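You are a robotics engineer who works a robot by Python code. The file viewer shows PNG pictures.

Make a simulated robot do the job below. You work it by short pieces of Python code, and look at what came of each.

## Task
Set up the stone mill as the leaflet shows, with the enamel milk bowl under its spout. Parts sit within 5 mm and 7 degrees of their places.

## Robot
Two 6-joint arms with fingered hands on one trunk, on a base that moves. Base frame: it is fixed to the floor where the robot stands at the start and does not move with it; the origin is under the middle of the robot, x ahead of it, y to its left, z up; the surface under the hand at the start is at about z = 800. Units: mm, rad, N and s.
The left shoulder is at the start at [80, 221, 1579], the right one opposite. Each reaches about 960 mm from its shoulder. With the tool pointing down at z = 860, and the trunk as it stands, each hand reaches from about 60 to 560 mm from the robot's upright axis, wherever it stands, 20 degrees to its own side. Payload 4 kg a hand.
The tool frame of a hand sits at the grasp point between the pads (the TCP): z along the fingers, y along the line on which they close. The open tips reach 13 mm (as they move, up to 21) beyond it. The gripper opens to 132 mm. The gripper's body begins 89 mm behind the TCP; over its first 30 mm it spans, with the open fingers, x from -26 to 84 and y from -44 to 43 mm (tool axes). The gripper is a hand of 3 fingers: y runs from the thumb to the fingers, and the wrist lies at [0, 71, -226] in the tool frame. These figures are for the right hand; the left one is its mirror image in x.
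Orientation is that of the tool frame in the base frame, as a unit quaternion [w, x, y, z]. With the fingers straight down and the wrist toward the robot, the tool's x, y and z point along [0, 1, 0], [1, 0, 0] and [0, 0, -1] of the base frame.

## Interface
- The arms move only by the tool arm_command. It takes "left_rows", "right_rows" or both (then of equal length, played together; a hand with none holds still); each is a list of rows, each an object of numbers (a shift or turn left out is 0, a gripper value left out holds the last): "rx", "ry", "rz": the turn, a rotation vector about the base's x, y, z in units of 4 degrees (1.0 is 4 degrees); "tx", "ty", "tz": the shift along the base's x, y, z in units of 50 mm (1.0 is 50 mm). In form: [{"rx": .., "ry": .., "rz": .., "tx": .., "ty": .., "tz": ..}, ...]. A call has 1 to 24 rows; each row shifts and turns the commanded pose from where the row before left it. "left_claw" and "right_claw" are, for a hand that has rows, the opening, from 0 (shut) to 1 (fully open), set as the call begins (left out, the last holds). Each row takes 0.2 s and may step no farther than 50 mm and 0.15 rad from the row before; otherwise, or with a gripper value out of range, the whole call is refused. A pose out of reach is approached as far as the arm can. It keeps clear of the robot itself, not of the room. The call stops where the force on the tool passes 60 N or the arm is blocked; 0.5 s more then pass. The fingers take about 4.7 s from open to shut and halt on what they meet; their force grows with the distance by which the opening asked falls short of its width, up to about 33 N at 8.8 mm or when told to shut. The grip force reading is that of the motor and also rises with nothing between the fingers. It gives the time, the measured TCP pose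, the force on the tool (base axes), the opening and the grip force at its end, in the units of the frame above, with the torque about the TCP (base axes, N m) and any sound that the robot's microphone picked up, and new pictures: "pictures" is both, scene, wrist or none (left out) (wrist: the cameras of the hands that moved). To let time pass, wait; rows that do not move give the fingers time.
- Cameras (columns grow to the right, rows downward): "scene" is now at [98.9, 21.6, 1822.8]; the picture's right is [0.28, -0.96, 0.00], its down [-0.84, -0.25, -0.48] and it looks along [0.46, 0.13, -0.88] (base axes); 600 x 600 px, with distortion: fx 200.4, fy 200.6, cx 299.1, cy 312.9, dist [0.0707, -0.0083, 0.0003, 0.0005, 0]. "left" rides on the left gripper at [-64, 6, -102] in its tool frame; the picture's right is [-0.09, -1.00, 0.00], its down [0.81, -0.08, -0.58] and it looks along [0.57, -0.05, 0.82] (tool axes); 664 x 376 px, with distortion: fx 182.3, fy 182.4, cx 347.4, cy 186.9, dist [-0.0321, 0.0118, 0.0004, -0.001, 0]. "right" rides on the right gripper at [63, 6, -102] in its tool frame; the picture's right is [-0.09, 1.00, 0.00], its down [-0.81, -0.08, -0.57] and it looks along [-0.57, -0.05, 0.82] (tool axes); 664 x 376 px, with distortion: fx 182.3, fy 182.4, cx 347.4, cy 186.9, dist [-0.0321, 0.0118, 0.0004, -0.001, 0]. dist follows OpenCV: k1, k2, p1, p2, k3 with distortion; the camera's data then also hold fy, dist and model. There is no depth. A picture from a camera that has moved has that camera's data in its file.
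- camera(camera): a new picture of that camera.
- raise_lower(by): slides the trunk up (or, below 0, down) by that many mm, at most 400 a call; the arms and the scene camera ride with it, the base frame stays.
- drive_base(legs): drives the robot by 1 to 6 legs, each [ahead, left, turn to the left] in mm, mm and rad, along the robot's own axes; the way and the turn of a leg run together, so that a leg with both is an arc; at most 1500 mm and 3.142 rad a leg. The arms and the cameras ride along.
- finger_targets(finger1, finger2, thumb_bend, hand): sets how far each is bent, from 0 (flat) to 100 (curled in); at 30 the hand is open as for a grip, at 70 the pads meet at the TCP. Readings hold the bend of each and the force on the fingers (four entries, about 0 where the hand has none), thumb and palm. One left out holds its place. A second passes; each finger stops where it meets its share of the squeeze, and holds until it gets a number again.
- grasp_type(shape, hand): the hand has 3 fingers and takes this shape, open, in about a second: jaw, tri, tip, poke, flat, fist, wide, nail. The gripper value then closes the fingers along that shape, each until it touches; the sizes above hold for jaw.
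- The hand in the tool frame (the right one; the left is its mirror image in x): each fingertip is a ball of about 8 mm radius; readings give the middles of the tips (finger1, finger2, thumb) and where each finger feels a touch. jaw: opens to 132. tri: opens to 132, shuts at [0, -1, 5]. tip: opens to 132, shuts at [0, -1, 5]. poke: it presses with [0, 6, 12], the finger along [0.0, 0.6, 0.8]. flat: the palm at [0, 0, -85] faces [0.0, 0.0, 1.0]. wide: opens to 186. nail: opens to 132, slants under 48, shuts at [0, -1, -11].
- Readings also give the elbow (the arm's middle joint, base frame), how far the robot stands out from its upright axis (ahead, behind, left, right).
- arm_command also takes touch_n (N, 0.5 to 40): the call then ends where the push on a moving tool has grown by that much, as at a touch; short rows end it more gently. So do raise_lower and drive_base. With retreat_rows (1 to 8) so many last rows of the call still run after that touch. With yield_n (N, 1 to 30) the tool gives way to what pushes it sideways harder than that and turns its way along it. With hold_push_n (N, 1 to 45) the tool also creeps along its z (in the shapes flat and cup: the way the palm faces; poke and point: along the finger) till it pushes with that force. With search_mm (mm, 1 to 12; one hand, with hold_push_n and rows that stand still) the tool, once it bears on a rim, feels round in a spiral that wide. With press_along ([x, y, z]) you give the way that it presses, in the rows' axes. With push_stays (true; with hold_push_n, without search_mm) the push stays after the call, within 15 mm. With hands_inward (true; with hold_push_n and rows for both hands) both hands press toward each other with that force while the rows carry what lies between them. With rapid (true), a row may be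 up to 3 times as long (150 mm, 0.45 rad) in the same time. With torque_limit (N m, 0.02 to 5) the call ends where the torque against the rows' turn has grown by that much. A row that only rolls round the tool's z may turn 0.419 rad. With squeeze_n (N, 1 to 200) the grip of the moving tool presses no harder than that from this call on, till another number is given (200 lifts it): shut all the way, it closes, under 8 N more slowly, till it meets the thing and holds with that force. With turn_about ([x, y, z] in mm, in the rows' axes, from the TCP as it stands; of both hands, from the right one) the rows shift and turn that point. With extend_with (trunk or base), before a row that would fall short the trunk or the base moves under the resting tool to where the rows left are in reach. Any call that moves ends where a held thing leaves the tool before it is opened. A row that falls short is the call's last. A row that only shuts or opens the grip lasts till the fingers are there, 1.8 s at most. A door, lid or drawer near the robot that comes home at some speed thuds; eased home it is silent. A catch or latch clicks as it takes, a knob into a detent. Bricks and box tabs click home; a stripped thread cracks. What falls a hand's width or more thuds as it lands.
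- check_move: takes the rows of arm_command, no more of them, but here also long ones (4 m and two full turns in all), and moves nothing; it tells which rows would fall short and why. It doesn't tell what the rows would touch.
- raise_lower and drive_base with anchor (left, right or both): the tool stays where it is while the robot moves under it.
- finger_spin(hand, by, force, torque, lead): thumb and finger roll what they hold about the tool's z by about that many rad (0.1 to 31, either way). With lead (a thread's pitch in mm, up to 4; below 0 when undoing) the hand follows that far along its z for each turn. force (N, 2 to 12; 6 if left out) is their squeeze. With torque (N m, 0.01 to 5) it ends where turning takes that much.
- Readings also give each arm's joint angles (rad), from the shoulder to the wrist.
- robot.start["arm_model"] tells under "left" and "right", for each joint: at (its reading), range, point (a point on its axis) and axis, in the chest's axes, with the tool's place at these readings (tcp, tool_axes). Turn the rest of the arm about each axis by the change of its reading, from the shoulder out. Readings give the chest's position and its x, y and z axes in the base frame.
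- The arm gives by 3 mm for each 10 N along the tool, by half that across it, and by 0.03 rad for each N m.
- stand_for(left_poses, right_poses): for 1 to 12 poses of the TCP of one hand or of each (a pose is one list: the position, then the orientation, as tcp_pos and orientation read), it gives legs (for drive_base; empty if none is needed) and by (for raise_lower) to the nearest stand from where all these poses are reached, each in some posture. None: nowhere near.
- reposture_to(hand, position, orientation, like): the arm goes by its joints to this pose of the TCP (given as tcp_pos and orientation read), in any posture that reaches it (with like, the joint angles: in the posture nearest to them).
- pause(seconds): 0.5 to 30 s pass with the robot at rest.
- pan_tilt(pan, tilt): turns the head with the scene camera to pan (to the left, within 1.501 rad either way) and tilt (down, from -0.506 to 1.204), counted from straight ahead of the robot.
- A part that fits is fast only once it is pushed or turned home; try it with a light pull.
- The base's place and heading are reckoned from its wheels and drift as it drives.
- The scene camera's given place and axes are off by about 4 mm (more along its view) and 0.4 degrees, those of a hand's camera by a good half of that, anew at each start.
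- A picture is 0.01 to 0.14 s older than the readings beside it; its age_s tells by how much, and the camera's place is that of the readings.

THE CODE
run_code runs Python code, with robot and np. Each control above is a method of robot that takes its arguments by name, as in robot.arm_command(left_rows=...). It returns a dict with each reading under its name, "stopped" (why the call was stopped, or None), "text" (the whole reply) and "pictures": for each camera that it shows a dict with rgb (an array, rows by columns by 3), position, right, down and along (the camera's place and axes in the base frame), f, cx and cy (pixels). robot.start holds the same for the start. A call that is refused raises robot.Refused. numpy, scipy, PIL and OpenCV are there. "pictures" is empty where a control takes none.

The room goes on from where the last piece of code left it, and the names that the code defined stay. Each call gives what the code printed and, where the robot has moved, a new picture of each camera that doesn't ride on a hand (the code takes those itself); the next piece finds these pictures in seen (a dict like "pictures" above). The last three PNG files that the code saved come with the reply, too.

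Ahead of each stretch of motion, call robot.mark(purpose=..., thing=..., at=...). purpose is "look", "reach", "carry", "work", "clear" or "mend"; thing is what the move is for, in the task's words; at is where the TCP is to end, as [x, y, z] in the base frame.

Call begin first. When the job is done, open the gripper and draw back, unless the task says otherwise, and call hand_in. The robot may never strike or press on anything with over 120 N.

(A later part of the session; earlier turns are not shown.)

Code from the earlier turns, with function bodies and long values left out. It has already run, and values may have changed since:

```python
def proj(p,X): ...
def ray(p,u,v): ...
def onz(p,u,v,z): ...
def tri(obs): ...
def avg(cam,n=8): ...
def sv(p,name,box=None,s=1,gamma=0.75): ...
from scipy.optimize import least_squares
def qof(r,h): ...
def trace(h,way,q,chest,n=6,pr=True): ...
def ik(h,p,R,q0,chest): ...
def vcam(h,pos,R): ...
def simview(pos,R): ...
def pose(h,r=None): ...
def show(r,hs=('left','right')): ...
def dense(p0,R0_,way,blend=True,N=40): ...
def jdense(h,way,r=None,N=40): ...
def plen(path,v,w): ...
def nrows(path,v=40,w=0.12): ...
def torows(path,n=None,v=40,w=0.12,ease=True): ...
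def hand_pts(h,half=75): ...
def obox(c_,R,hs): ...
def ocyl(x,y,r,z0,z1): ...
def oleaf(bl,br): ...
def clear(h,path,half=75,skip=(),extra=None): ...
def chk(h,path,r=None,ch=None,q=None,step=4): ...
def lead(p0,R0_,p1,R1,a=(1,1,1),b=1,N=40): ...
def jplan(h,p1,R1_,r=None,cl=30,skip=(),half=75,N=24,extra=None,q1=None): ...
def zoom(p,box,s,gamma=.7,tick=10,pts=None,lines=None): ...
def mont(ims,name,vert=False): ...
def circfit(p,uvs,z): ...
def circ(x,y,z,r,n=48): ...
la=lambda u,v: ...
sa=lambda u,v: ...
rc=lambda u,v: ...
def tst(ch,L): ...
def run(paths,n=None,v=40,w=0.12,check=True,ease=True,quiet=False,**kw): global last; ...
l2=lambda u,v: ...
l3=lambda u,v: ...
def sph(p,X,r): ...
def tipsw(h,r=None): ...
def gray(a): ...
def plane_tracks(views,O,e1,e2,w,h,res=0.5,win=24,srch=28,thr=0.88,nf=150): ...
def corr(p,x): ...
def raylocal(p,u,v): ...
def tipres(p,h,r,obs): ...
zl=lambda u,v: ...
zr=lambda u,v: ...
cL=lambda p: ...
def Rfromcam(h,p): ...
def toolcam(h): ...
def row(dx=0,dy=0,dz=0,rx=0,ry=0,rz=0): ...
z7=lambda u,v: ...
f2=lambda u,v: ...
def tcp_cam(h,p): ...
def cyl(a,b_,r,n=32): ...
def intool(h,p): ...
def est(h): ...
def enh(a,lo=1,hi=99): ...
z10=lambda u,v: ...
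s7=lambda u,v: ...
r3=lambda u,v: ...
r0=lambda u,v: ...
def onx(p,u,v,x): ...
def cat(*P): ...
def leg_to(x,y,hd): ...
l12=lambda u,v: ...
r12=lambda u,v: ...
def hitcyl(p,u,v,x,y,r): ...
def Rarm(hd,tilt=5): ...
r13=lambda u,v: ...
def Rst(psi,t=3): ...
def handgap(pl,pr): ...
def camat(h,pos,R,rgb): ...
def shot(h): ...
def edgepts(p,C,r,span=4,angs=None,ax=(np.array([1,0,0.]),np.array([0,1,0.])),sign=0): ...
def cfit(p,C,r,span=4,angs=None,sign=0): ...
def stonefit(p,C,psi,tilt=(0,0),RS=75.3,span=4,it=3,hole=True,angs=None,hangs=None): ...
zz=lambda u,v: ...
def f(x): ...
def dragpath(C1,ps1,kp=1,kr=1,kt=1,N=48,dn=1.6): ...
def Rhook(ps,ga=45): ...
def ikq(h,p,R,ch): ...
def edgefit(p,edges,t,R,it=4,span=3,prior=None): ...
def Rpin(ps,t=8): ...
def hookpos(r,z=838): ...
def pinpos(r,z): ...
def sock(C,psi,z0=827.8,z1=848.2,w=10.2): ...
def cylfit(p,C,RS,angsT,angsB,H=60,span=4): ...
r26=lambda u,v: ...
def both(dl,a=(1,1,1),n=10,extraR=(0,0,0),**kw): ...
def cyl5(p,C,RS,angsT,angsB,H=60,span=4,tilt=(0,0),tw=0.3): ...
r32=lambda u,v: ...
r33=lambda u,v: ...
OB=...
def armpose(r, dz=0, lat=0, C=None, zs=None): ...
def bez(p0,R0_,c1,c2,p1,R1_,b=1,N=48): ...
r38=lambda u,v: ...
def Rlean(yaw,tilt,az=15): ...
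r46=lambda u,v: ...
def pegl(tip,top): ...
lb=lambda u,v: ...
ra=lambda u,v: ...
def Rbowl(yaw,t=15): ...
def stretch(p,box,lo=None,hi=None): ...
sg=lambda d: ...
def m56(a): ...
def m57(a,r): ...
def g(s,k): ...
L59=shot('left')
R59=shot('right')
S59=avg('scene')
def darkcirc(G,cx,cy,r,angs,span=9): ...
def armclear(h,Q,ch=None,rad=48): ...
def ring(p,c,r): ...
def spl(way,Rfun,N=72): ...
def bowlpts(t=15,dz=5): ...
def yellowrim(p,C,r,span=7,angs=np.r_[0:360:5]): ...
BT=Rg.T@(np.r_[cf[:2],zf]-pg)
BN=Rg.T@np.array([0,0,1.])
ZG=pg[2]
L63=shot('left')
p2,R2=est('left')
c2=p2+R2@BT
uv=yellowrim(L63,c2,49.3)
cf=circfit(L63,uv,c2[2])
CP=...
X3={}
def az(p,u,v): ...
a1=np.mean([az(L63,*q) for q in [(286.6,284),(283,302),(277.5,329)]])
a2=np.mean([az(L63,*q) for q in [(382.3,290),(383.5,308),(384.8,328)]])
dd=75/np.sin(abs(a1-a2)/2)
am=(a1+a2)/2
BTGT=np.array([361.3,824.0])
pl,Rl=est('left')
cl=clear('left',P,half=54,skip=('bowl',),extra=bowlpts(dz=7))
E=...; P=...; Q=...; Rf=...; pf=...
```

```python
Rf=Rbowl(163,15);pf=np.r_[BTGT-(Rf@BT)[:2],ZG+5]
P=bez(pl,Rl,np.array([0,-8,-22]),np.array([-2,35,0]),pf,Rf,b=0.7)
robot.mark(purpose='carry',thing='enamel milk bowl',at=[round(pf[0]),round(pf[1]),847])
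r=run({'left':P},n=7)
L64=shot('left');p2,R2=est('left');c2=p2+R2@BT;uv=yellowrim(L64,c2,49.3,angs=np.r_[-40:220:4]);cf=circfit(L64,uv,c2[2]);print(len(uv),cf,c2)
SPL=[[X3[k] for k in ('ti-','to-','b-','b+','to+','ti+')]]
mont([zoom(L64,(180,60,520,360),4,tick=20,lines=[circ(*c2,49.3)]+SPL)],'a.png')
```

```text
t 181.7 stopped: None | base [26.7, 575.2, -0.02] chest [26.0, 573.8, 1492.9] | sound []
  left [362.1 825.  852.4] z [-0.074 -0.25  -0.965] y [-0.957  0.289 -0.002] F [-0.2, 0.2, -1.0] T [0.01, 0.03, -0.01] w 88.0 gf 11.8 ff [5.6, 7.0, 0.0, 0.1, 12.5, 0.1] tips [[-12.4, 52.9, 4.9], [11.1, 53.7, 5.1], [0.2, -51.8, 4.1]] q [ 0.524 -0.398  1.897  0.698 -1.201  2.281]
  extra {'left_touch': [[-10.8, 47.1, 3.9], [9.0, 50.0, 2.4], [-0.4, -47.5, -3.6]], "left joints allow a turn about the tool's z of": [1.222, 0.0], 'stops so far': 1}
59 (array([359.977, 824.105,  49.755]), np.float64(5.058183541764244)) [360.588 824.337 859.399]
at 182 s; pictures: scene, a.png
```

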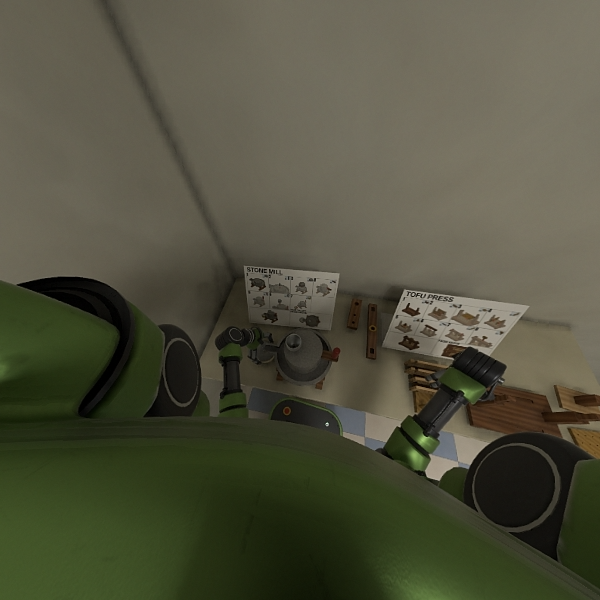

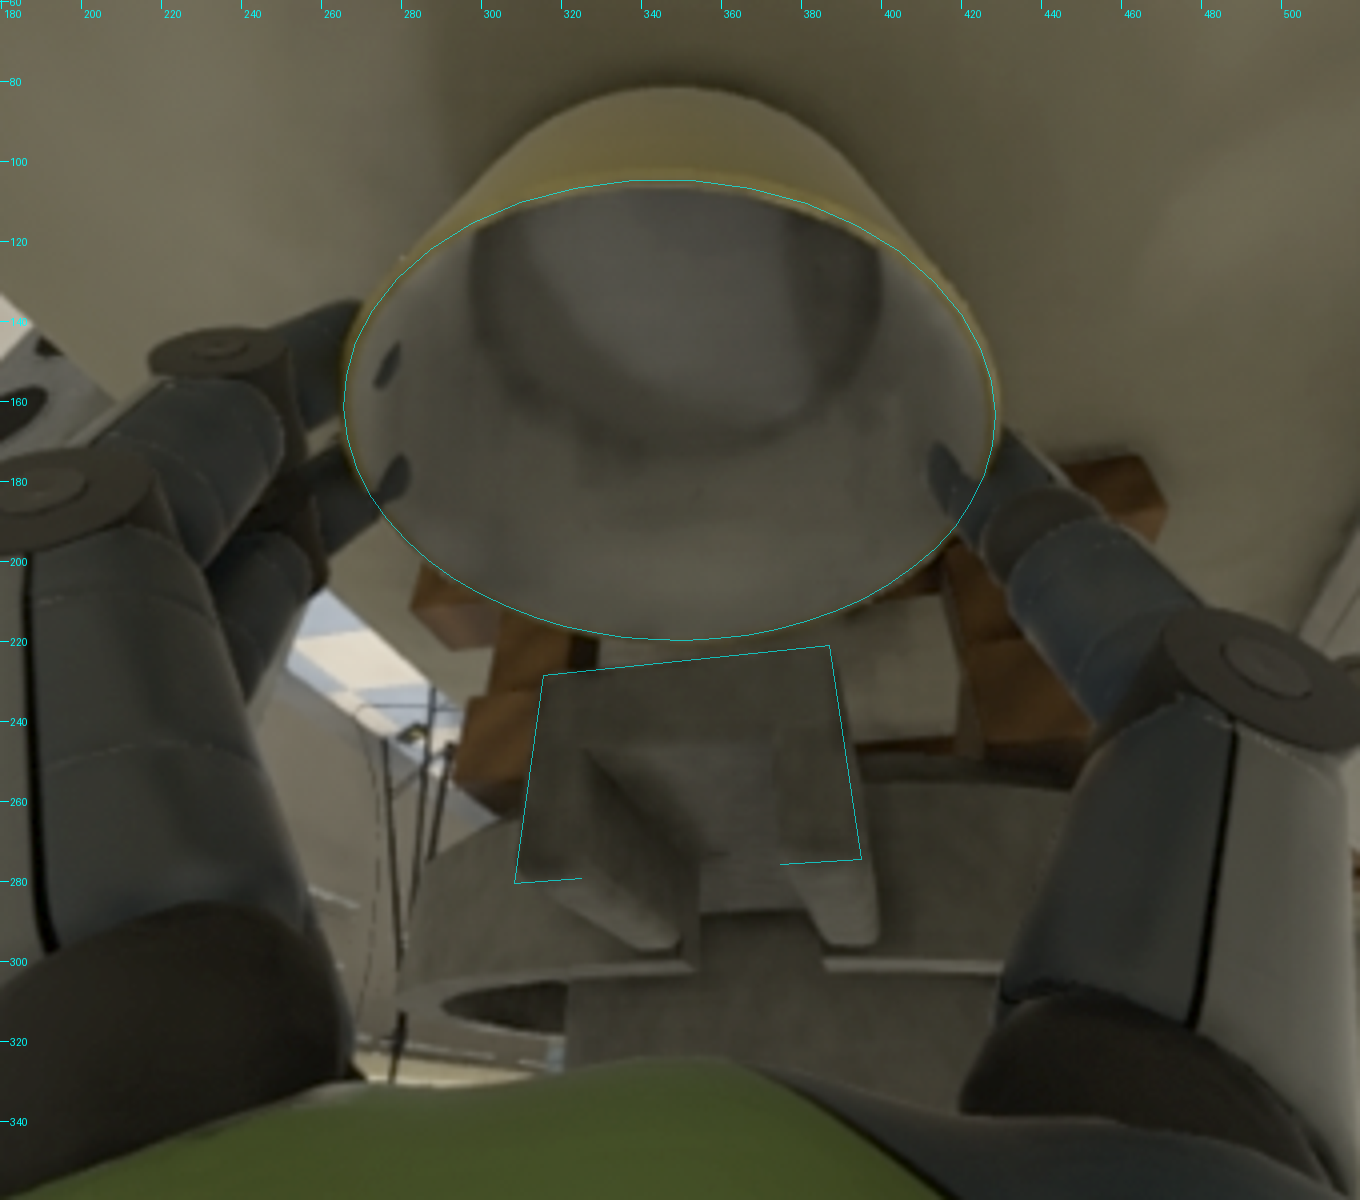

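```python
rows=[row(dx=1.7,dy=-0.3,dz=-1.5)]+[row(dz=-1.5)]*6
print(robot.check_move(left_rows=rows)['text'][:60])
last=robot.arm_command(left_rows=rows,touch_n=3);show(last,('left',))
L65=shot('left');p2,R2=est('left');c2=p2+R2@BT;uv=yellowrim(L65,c2,49.3,span=4,angs=np.r_[-40:220:4]);cf=circfit(L65,uv,c2[2]);print(len(uv),cf,c2)
b4=(295,210,410,310)
mont([zoom(stretch(L65,b4,20,80),b4,10,gamma=1,tick=5)],'a.png')
S65=avg('scene');sv(S65,'c.png',(230,310,350,400),9)
```

```text
every row is in reach
left fingertips at the last pose, as n
t 183.6 stopped: stopped in row 7 (left hand): the force on the tool changed by as much as was asked; the commanded pose now lies on the row's line, as far along as the tool got | base [26.7, 575.2, -0.02] chest [26.2, 574.0, 1492.9] | sound []
  left [364.2 824.1 846.2] z [-0.072 -0.252 -0.965] y [-0.958  0.288 -0.003] F [-0.2, 0.1, -0.6] T [0.02, 0.0, -0.03] w 87.0 gf 12.6 ff [5.8, 7.1, 0.0, 0.1, 12.5, 0.1] tips [[-12.4, 52.9, 4.9], [11.1, 53.7, 5.1], [0.2, -51.8, 4.1]] q [ 0.517 -0.391  1.874  0.702 -1.183  2.278]
  extra {'left_touch': [[-11.1, 47.2, 4.6], [8.3, 49.1, 2.6], [0.4, -46.8, -4.1]], "left joints allow a turn about the tool's z of": [1.222, -0.175], 'stops so far': 1, 'stopped in row 7 (left hand)': "the force on the tool changed by as much as was asked; the commanded pose now lies on the row's line, as far along as the tool got"}
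53 (array([362.597, 822.936,  49.603]), np.float64(2.4014052930342444)) [362.637 822.873 853.624]
at 184 s; pictures: scene, a.png, c.png
```

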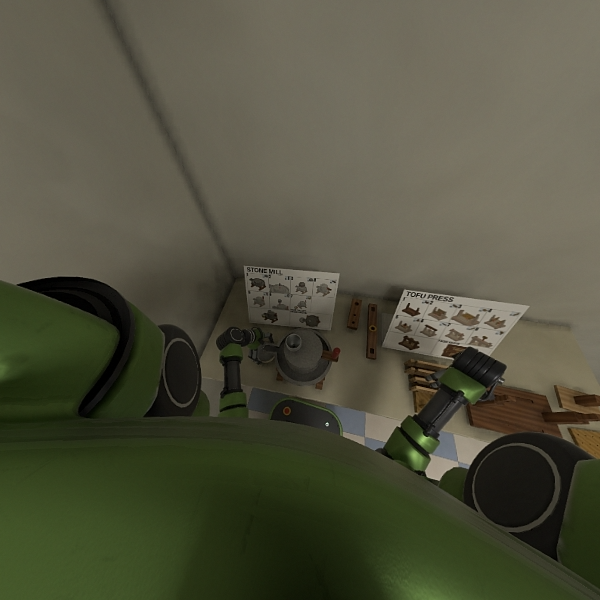

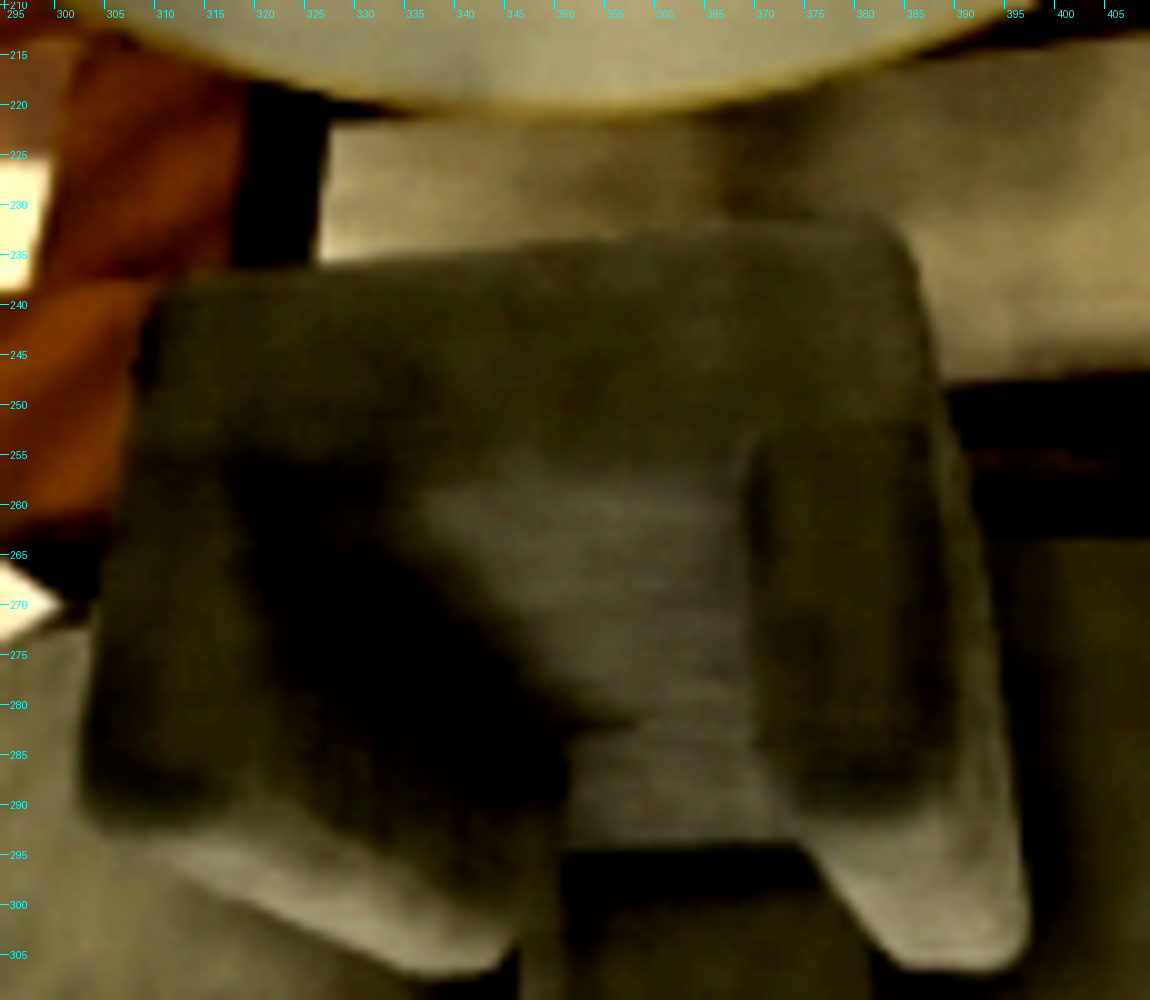

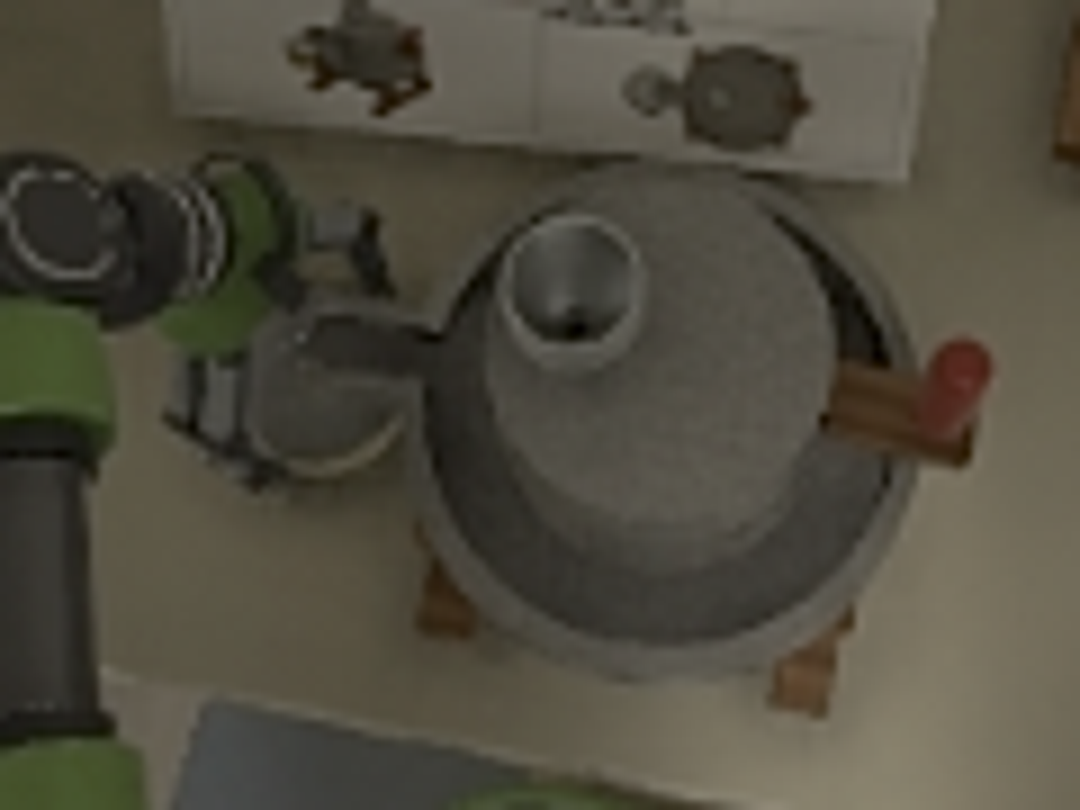

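```python
obs={'b-':(310.2,237.3),'b+':(385.3,230.5),'to-':(302,291.5),'to+':(391,288)}
s=least_squares(lambda d:np.concatenate([proj(L65,X3[k]+d)[0]-obs[k] for k in obs]),[0,0,0]);print(s.x,s.fun.round(1))
end=(X3['to-']+X3['to+'])/2+s.x;u_=np.array([np.cos(np.radians(93.4)),np.sin(np.radians(93.4))]);n_=np.array([u_[1],-u_[0]])
d=cf[0][:2]-end[:2];print('beyond the end',d@u_,'sideways',d@n_)
pl,Rl=est('left')
endp=np.array([385,925,985.])
P=bez(pl,Rl,np.array([10,32,35]),np.array([-8,-25,-50]),endp,Rbowl(163,10))
E,Mg,Q=chk('left',P);OB['bowl']=ocyl(362.5,823,50,800,854);print(E.max(),clear('left',P,half=66),robot.check_move(left_rows=torows(P,6))['text'][:80])
```

```text
[-0.174 -1.355 -0.454] [ 0.5 -0.4 -1.5 -0.4  0.2  1.   0.6 -0.3]
beyond the end 7.239057987630039 sideways 1.2550380903300757
0.0 {'millbase': (37, 's0.00', 'pt2'), 'table': (29, 's0.00', 'pt0'), 'bowl': (6, 's0.08', 'pt1'), 'spout': (8, 's0.00', 'pt6')} every row is in reach
left fingertips at the last pose, as now bent (base frame)
at 184 s; pictures: scene
```

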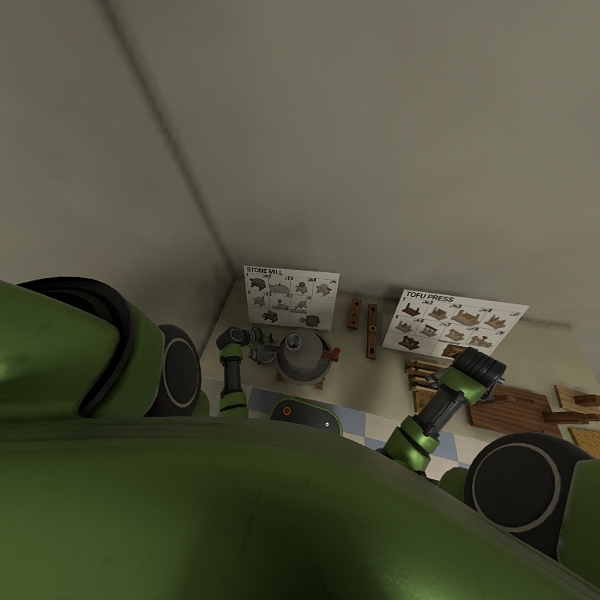

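```python
endp=np.array([385,935,1000.])
P=bez(pl,Rl,np.array([9,30,40]),np.array([-8,-28,-55]),endp,Rbowl(163,10))
print(robot.check_move(left_rows=torows(P,7))['text'][:40],clear('left',P,half=69))
robot.mark(purpose='clear',thing='enamel milk bowl',at=endp.tolist())
last=robot.arm_command(left_rows=[row()],left_claw=0.93);show(last,('left',))
assert last['left_grip_width']>116
r=run({'left':P},n=7)
L66=shot('left');R66=shot('right');S66=avg('scene')
uv=yellowrim(L66,[362.5,823.5,853.5],49.3,span=5,angs=np.r_[-40:220:4]);print(len(uv),circfit(L66,uv,853.5))
mont([zoom(L66,(220,80,480,340),4,tick=20,lines=SPL+[circ(361.3,824,853.5,49.3)])],'a.png')
sv(R66,'b.png',(332,100,664,376),3);sv(S66,'c.png',(220,265,400,400),7)
```

```text
every row is in reach
left fingertips at {'millbase': (37, 's0.00', 'pt2'), 'table': (29, 's0.00', 'pt0'), 'bowl': (9, 's0.08', 'pt1'), 'spout': (8, 's0.00', 'pt6')}
t 184.9 stopped: None | base [26.7, 575.2, -0.02] chest [26.0, 573.8, 1493.0] | sound []
  left [363.7 824.6 845.9] z [-0.073 -0.251 -0.965] y [-0.957  0.289 -0.003] F [0.3, 1.0, -0.8] T [0.01, -0.01, -0.01] w 121.6 gf 0.0 ff [0.0, 0.1, 0.0, 0.0, 0.0, 0.1] tips [[-11.7, 70.2, 5.1], [12.6, 70.2, 4.8], [-0.4, -71.0, 3.3]] q [ 0.52  -0.391  1.873  0.703 -1.183  2.272]
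  extra {'left_mean force': [0.13, -0.02, -0.34], 'right_mean force': [-0.02, -0.02, 0.03], "left joints allow a turn about the tool's z of": [1.222, -0.175], 'stops so far': 1}
t 186.9 stopped: None | base [26.7, 575.2, -0.02] chest [26.3, 574.2, 1493.0] | sound []
  left [384.9 937.9 999. ] z [-0.048 -0.169 -0.984] y [-0.957  0.292 -0.003] F [0.2, -0.4, 0.0] T [0.0, -0.01, -0.01] w 122.1 gf 0.0 ff [0.1, 0.0, 0.0, 0.1, 0.0, 0.0] tips [[-11.7, 70.2, 5.1], [12.6, 70.2, 4.8], [-0.4, -71.0, 3.3]] q [ 0.773 -0.18   2.171  0.682 -1.689  2.347]
  extra {"left joints allow a turn about the tool's z of": [0.524, -0.698], 'stops so far': 1}
38 (array([363.335, 826.205,  49.795]), np.float64(1.4304585043887599))
at 187 s; pictures: scene, a.png, b.png, c.png
```

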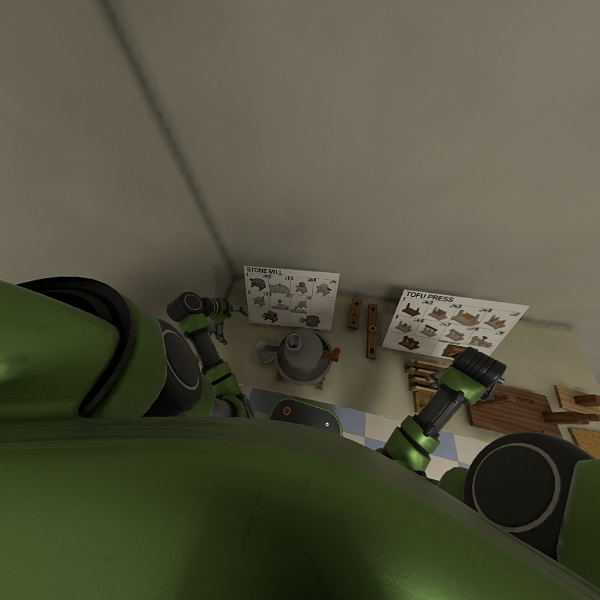

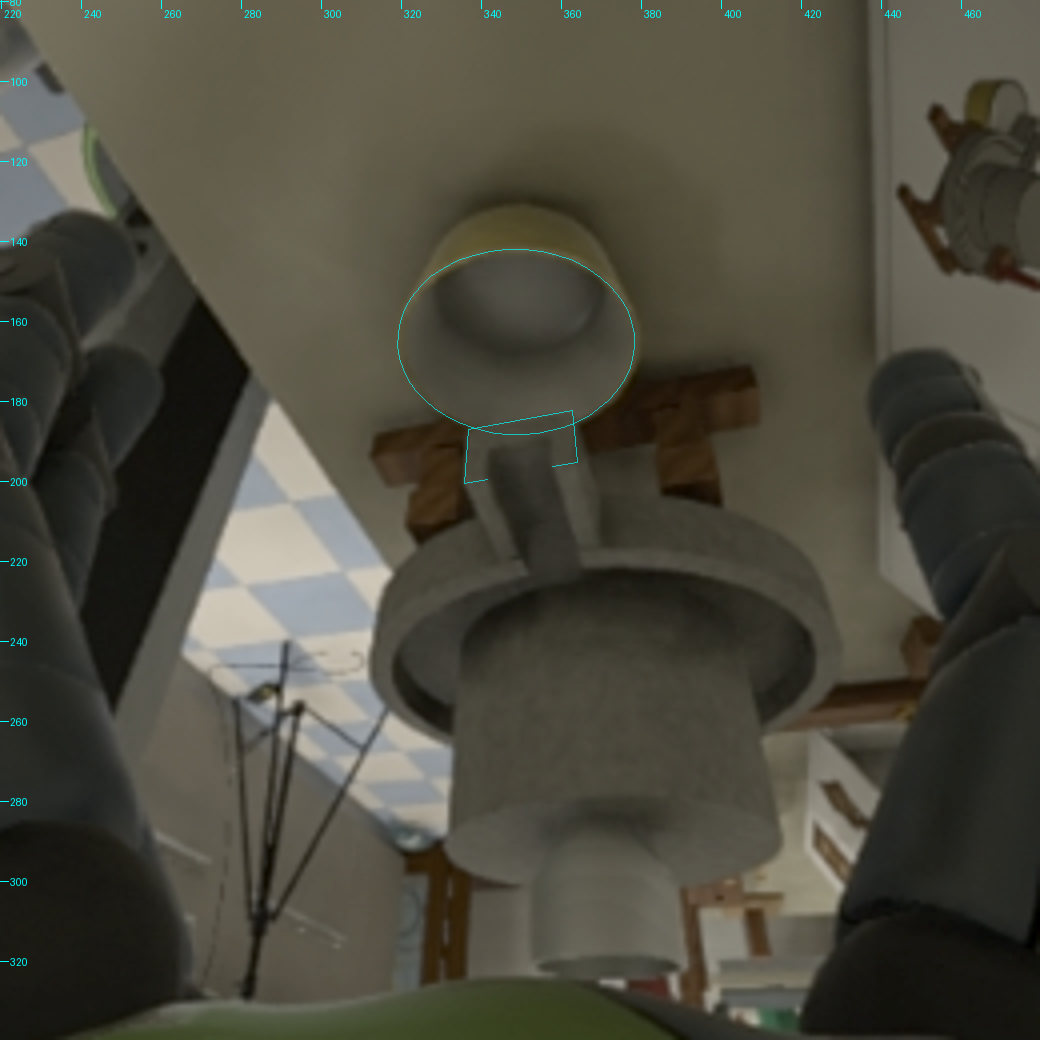

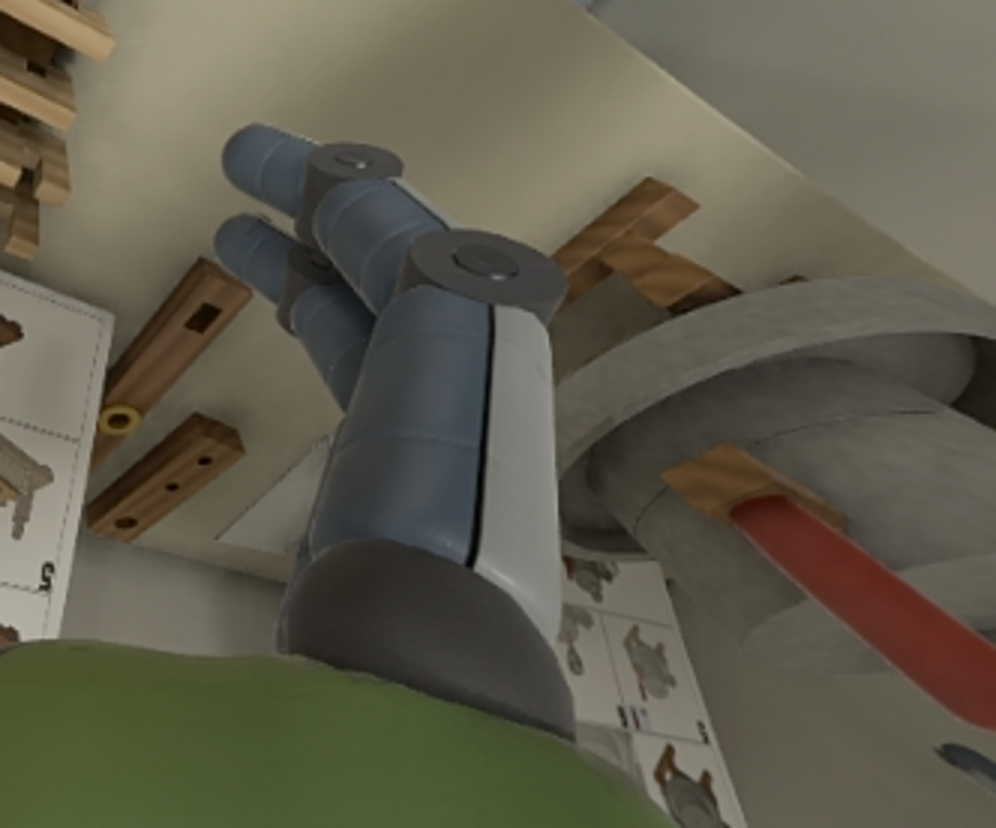

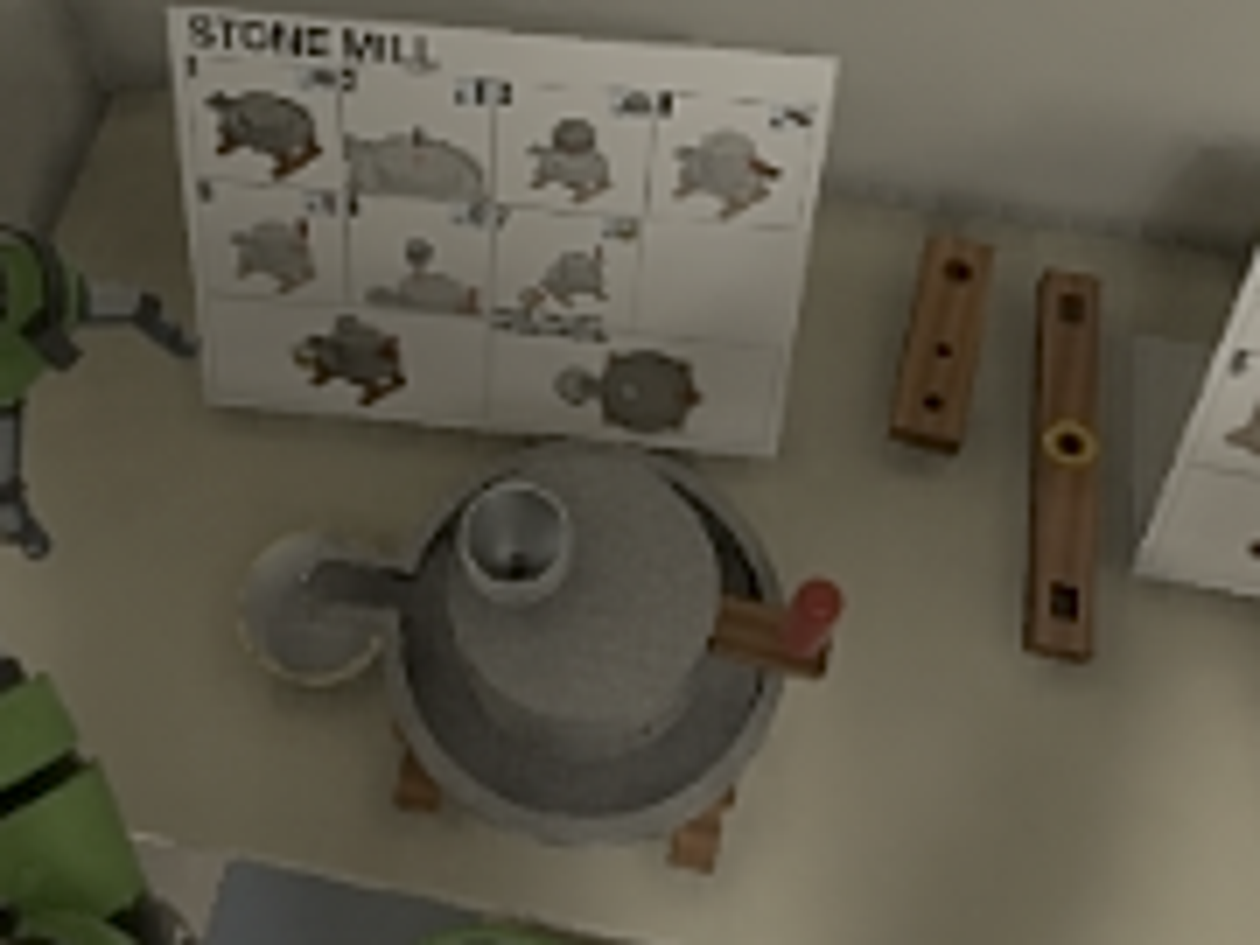

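```python
for z in (853.5,854.5): print('bowl',circfit(L66,uv,z)[0])
print('basin rim inner',cfit(L66,[371.5,648,917],107.5,4,np.r_[0:75:2,110:190:2]))
print('stone top',cfit(L66,[371,648,994.5],75,6,np.r_[-30:20:2,150:215:2]))
print('scene: basin',cfit(S66,[368.5,642,917],120,4,np.r_[110:250:2]),'bowl',cfit(S66,[360,818,854],50,4,np.r_[30:250:3]))
b5=(310,125,390,230)
box=(245,315,350,395)
mont([zoom(stretch(L66,b5),b5,9,gamma=1,tick=5,lines=SPL+[circ(*circfit(L66,uv,854)[0][:2],854,49.6)])],'a.png')
mont([zoom(S59,box,7),zoom(S66,box,7)],'b.png')
mont([zoom(R59,(500,190,664,376),4),zoom(R66,(500,190,664,376),4)],'c.png')
```

```text
bowl [363.335 826.205  49.795]
bowl [363.499 826.994  49.585]
basin rim inner (array([370.893, 647.303, 108.908]), 78, 66)
stone top (array([369.907, 640.726,  76.782]), 52, 30)
scene: basin (array([368.253, 639.522, 119.482]), 59, 22) bowl (array([363.525, 815.119,  53.238]), 45, 23)
at 187 s; pictures: a.png, b.png, c.png
```

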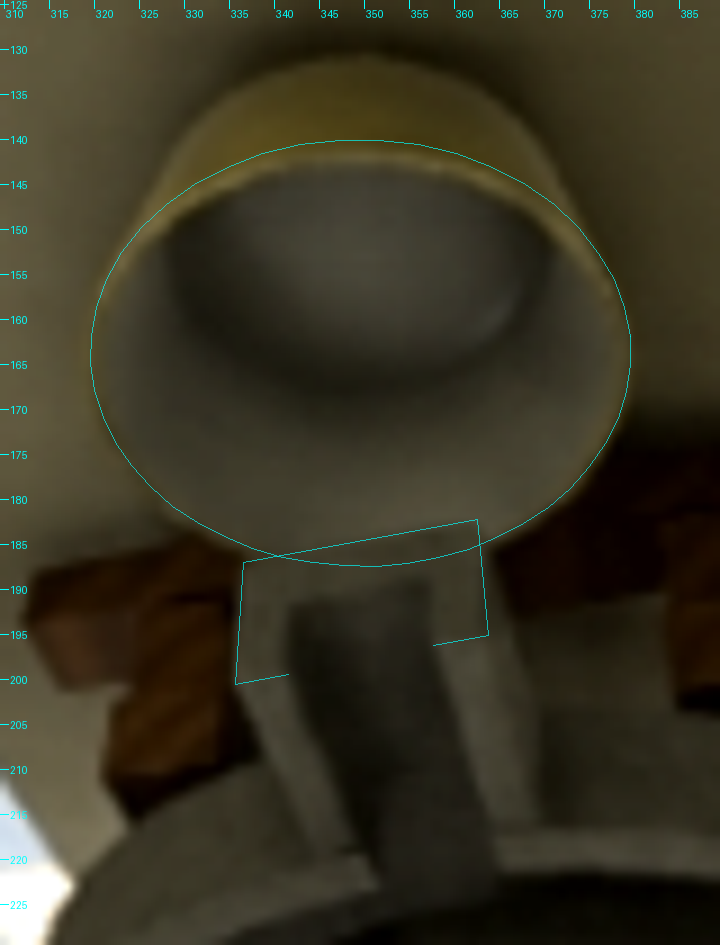

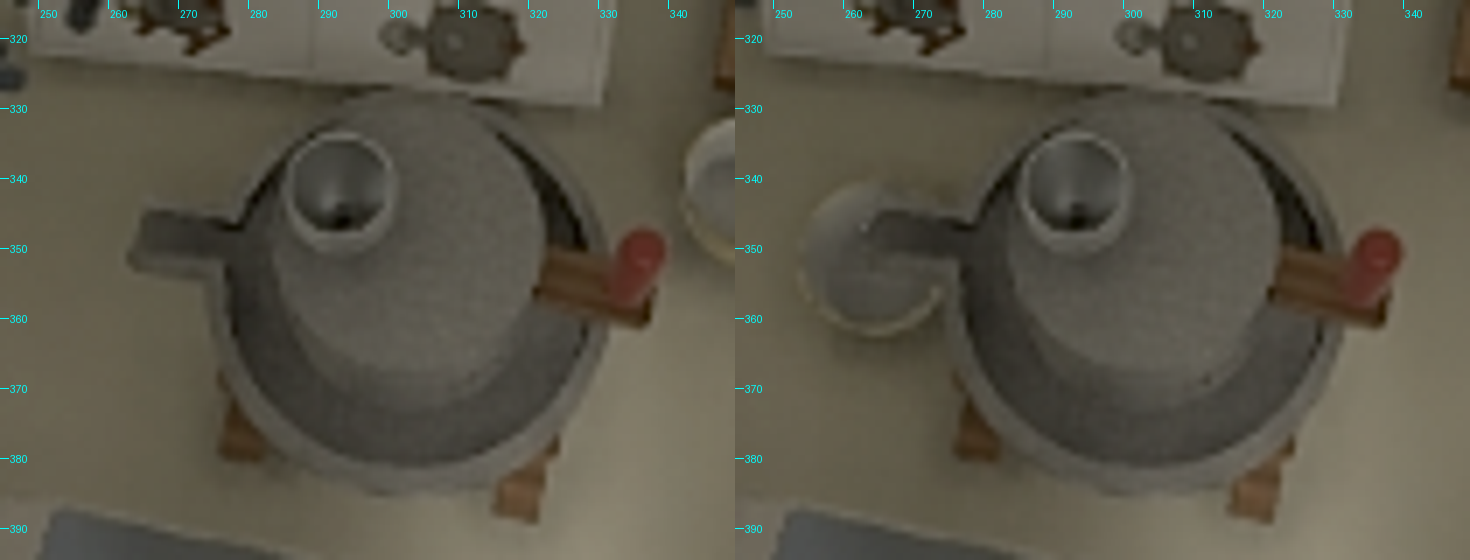

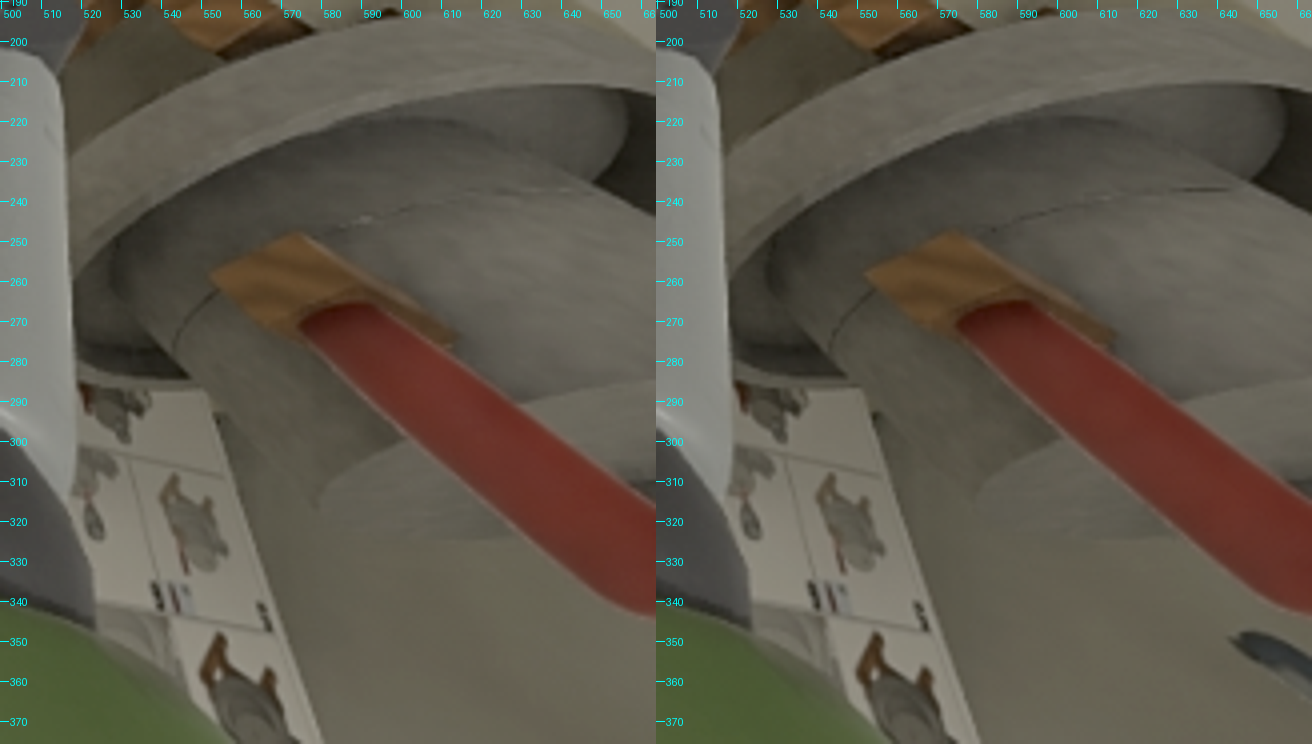

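Request:
hand_in()

```text
Handed in.
```

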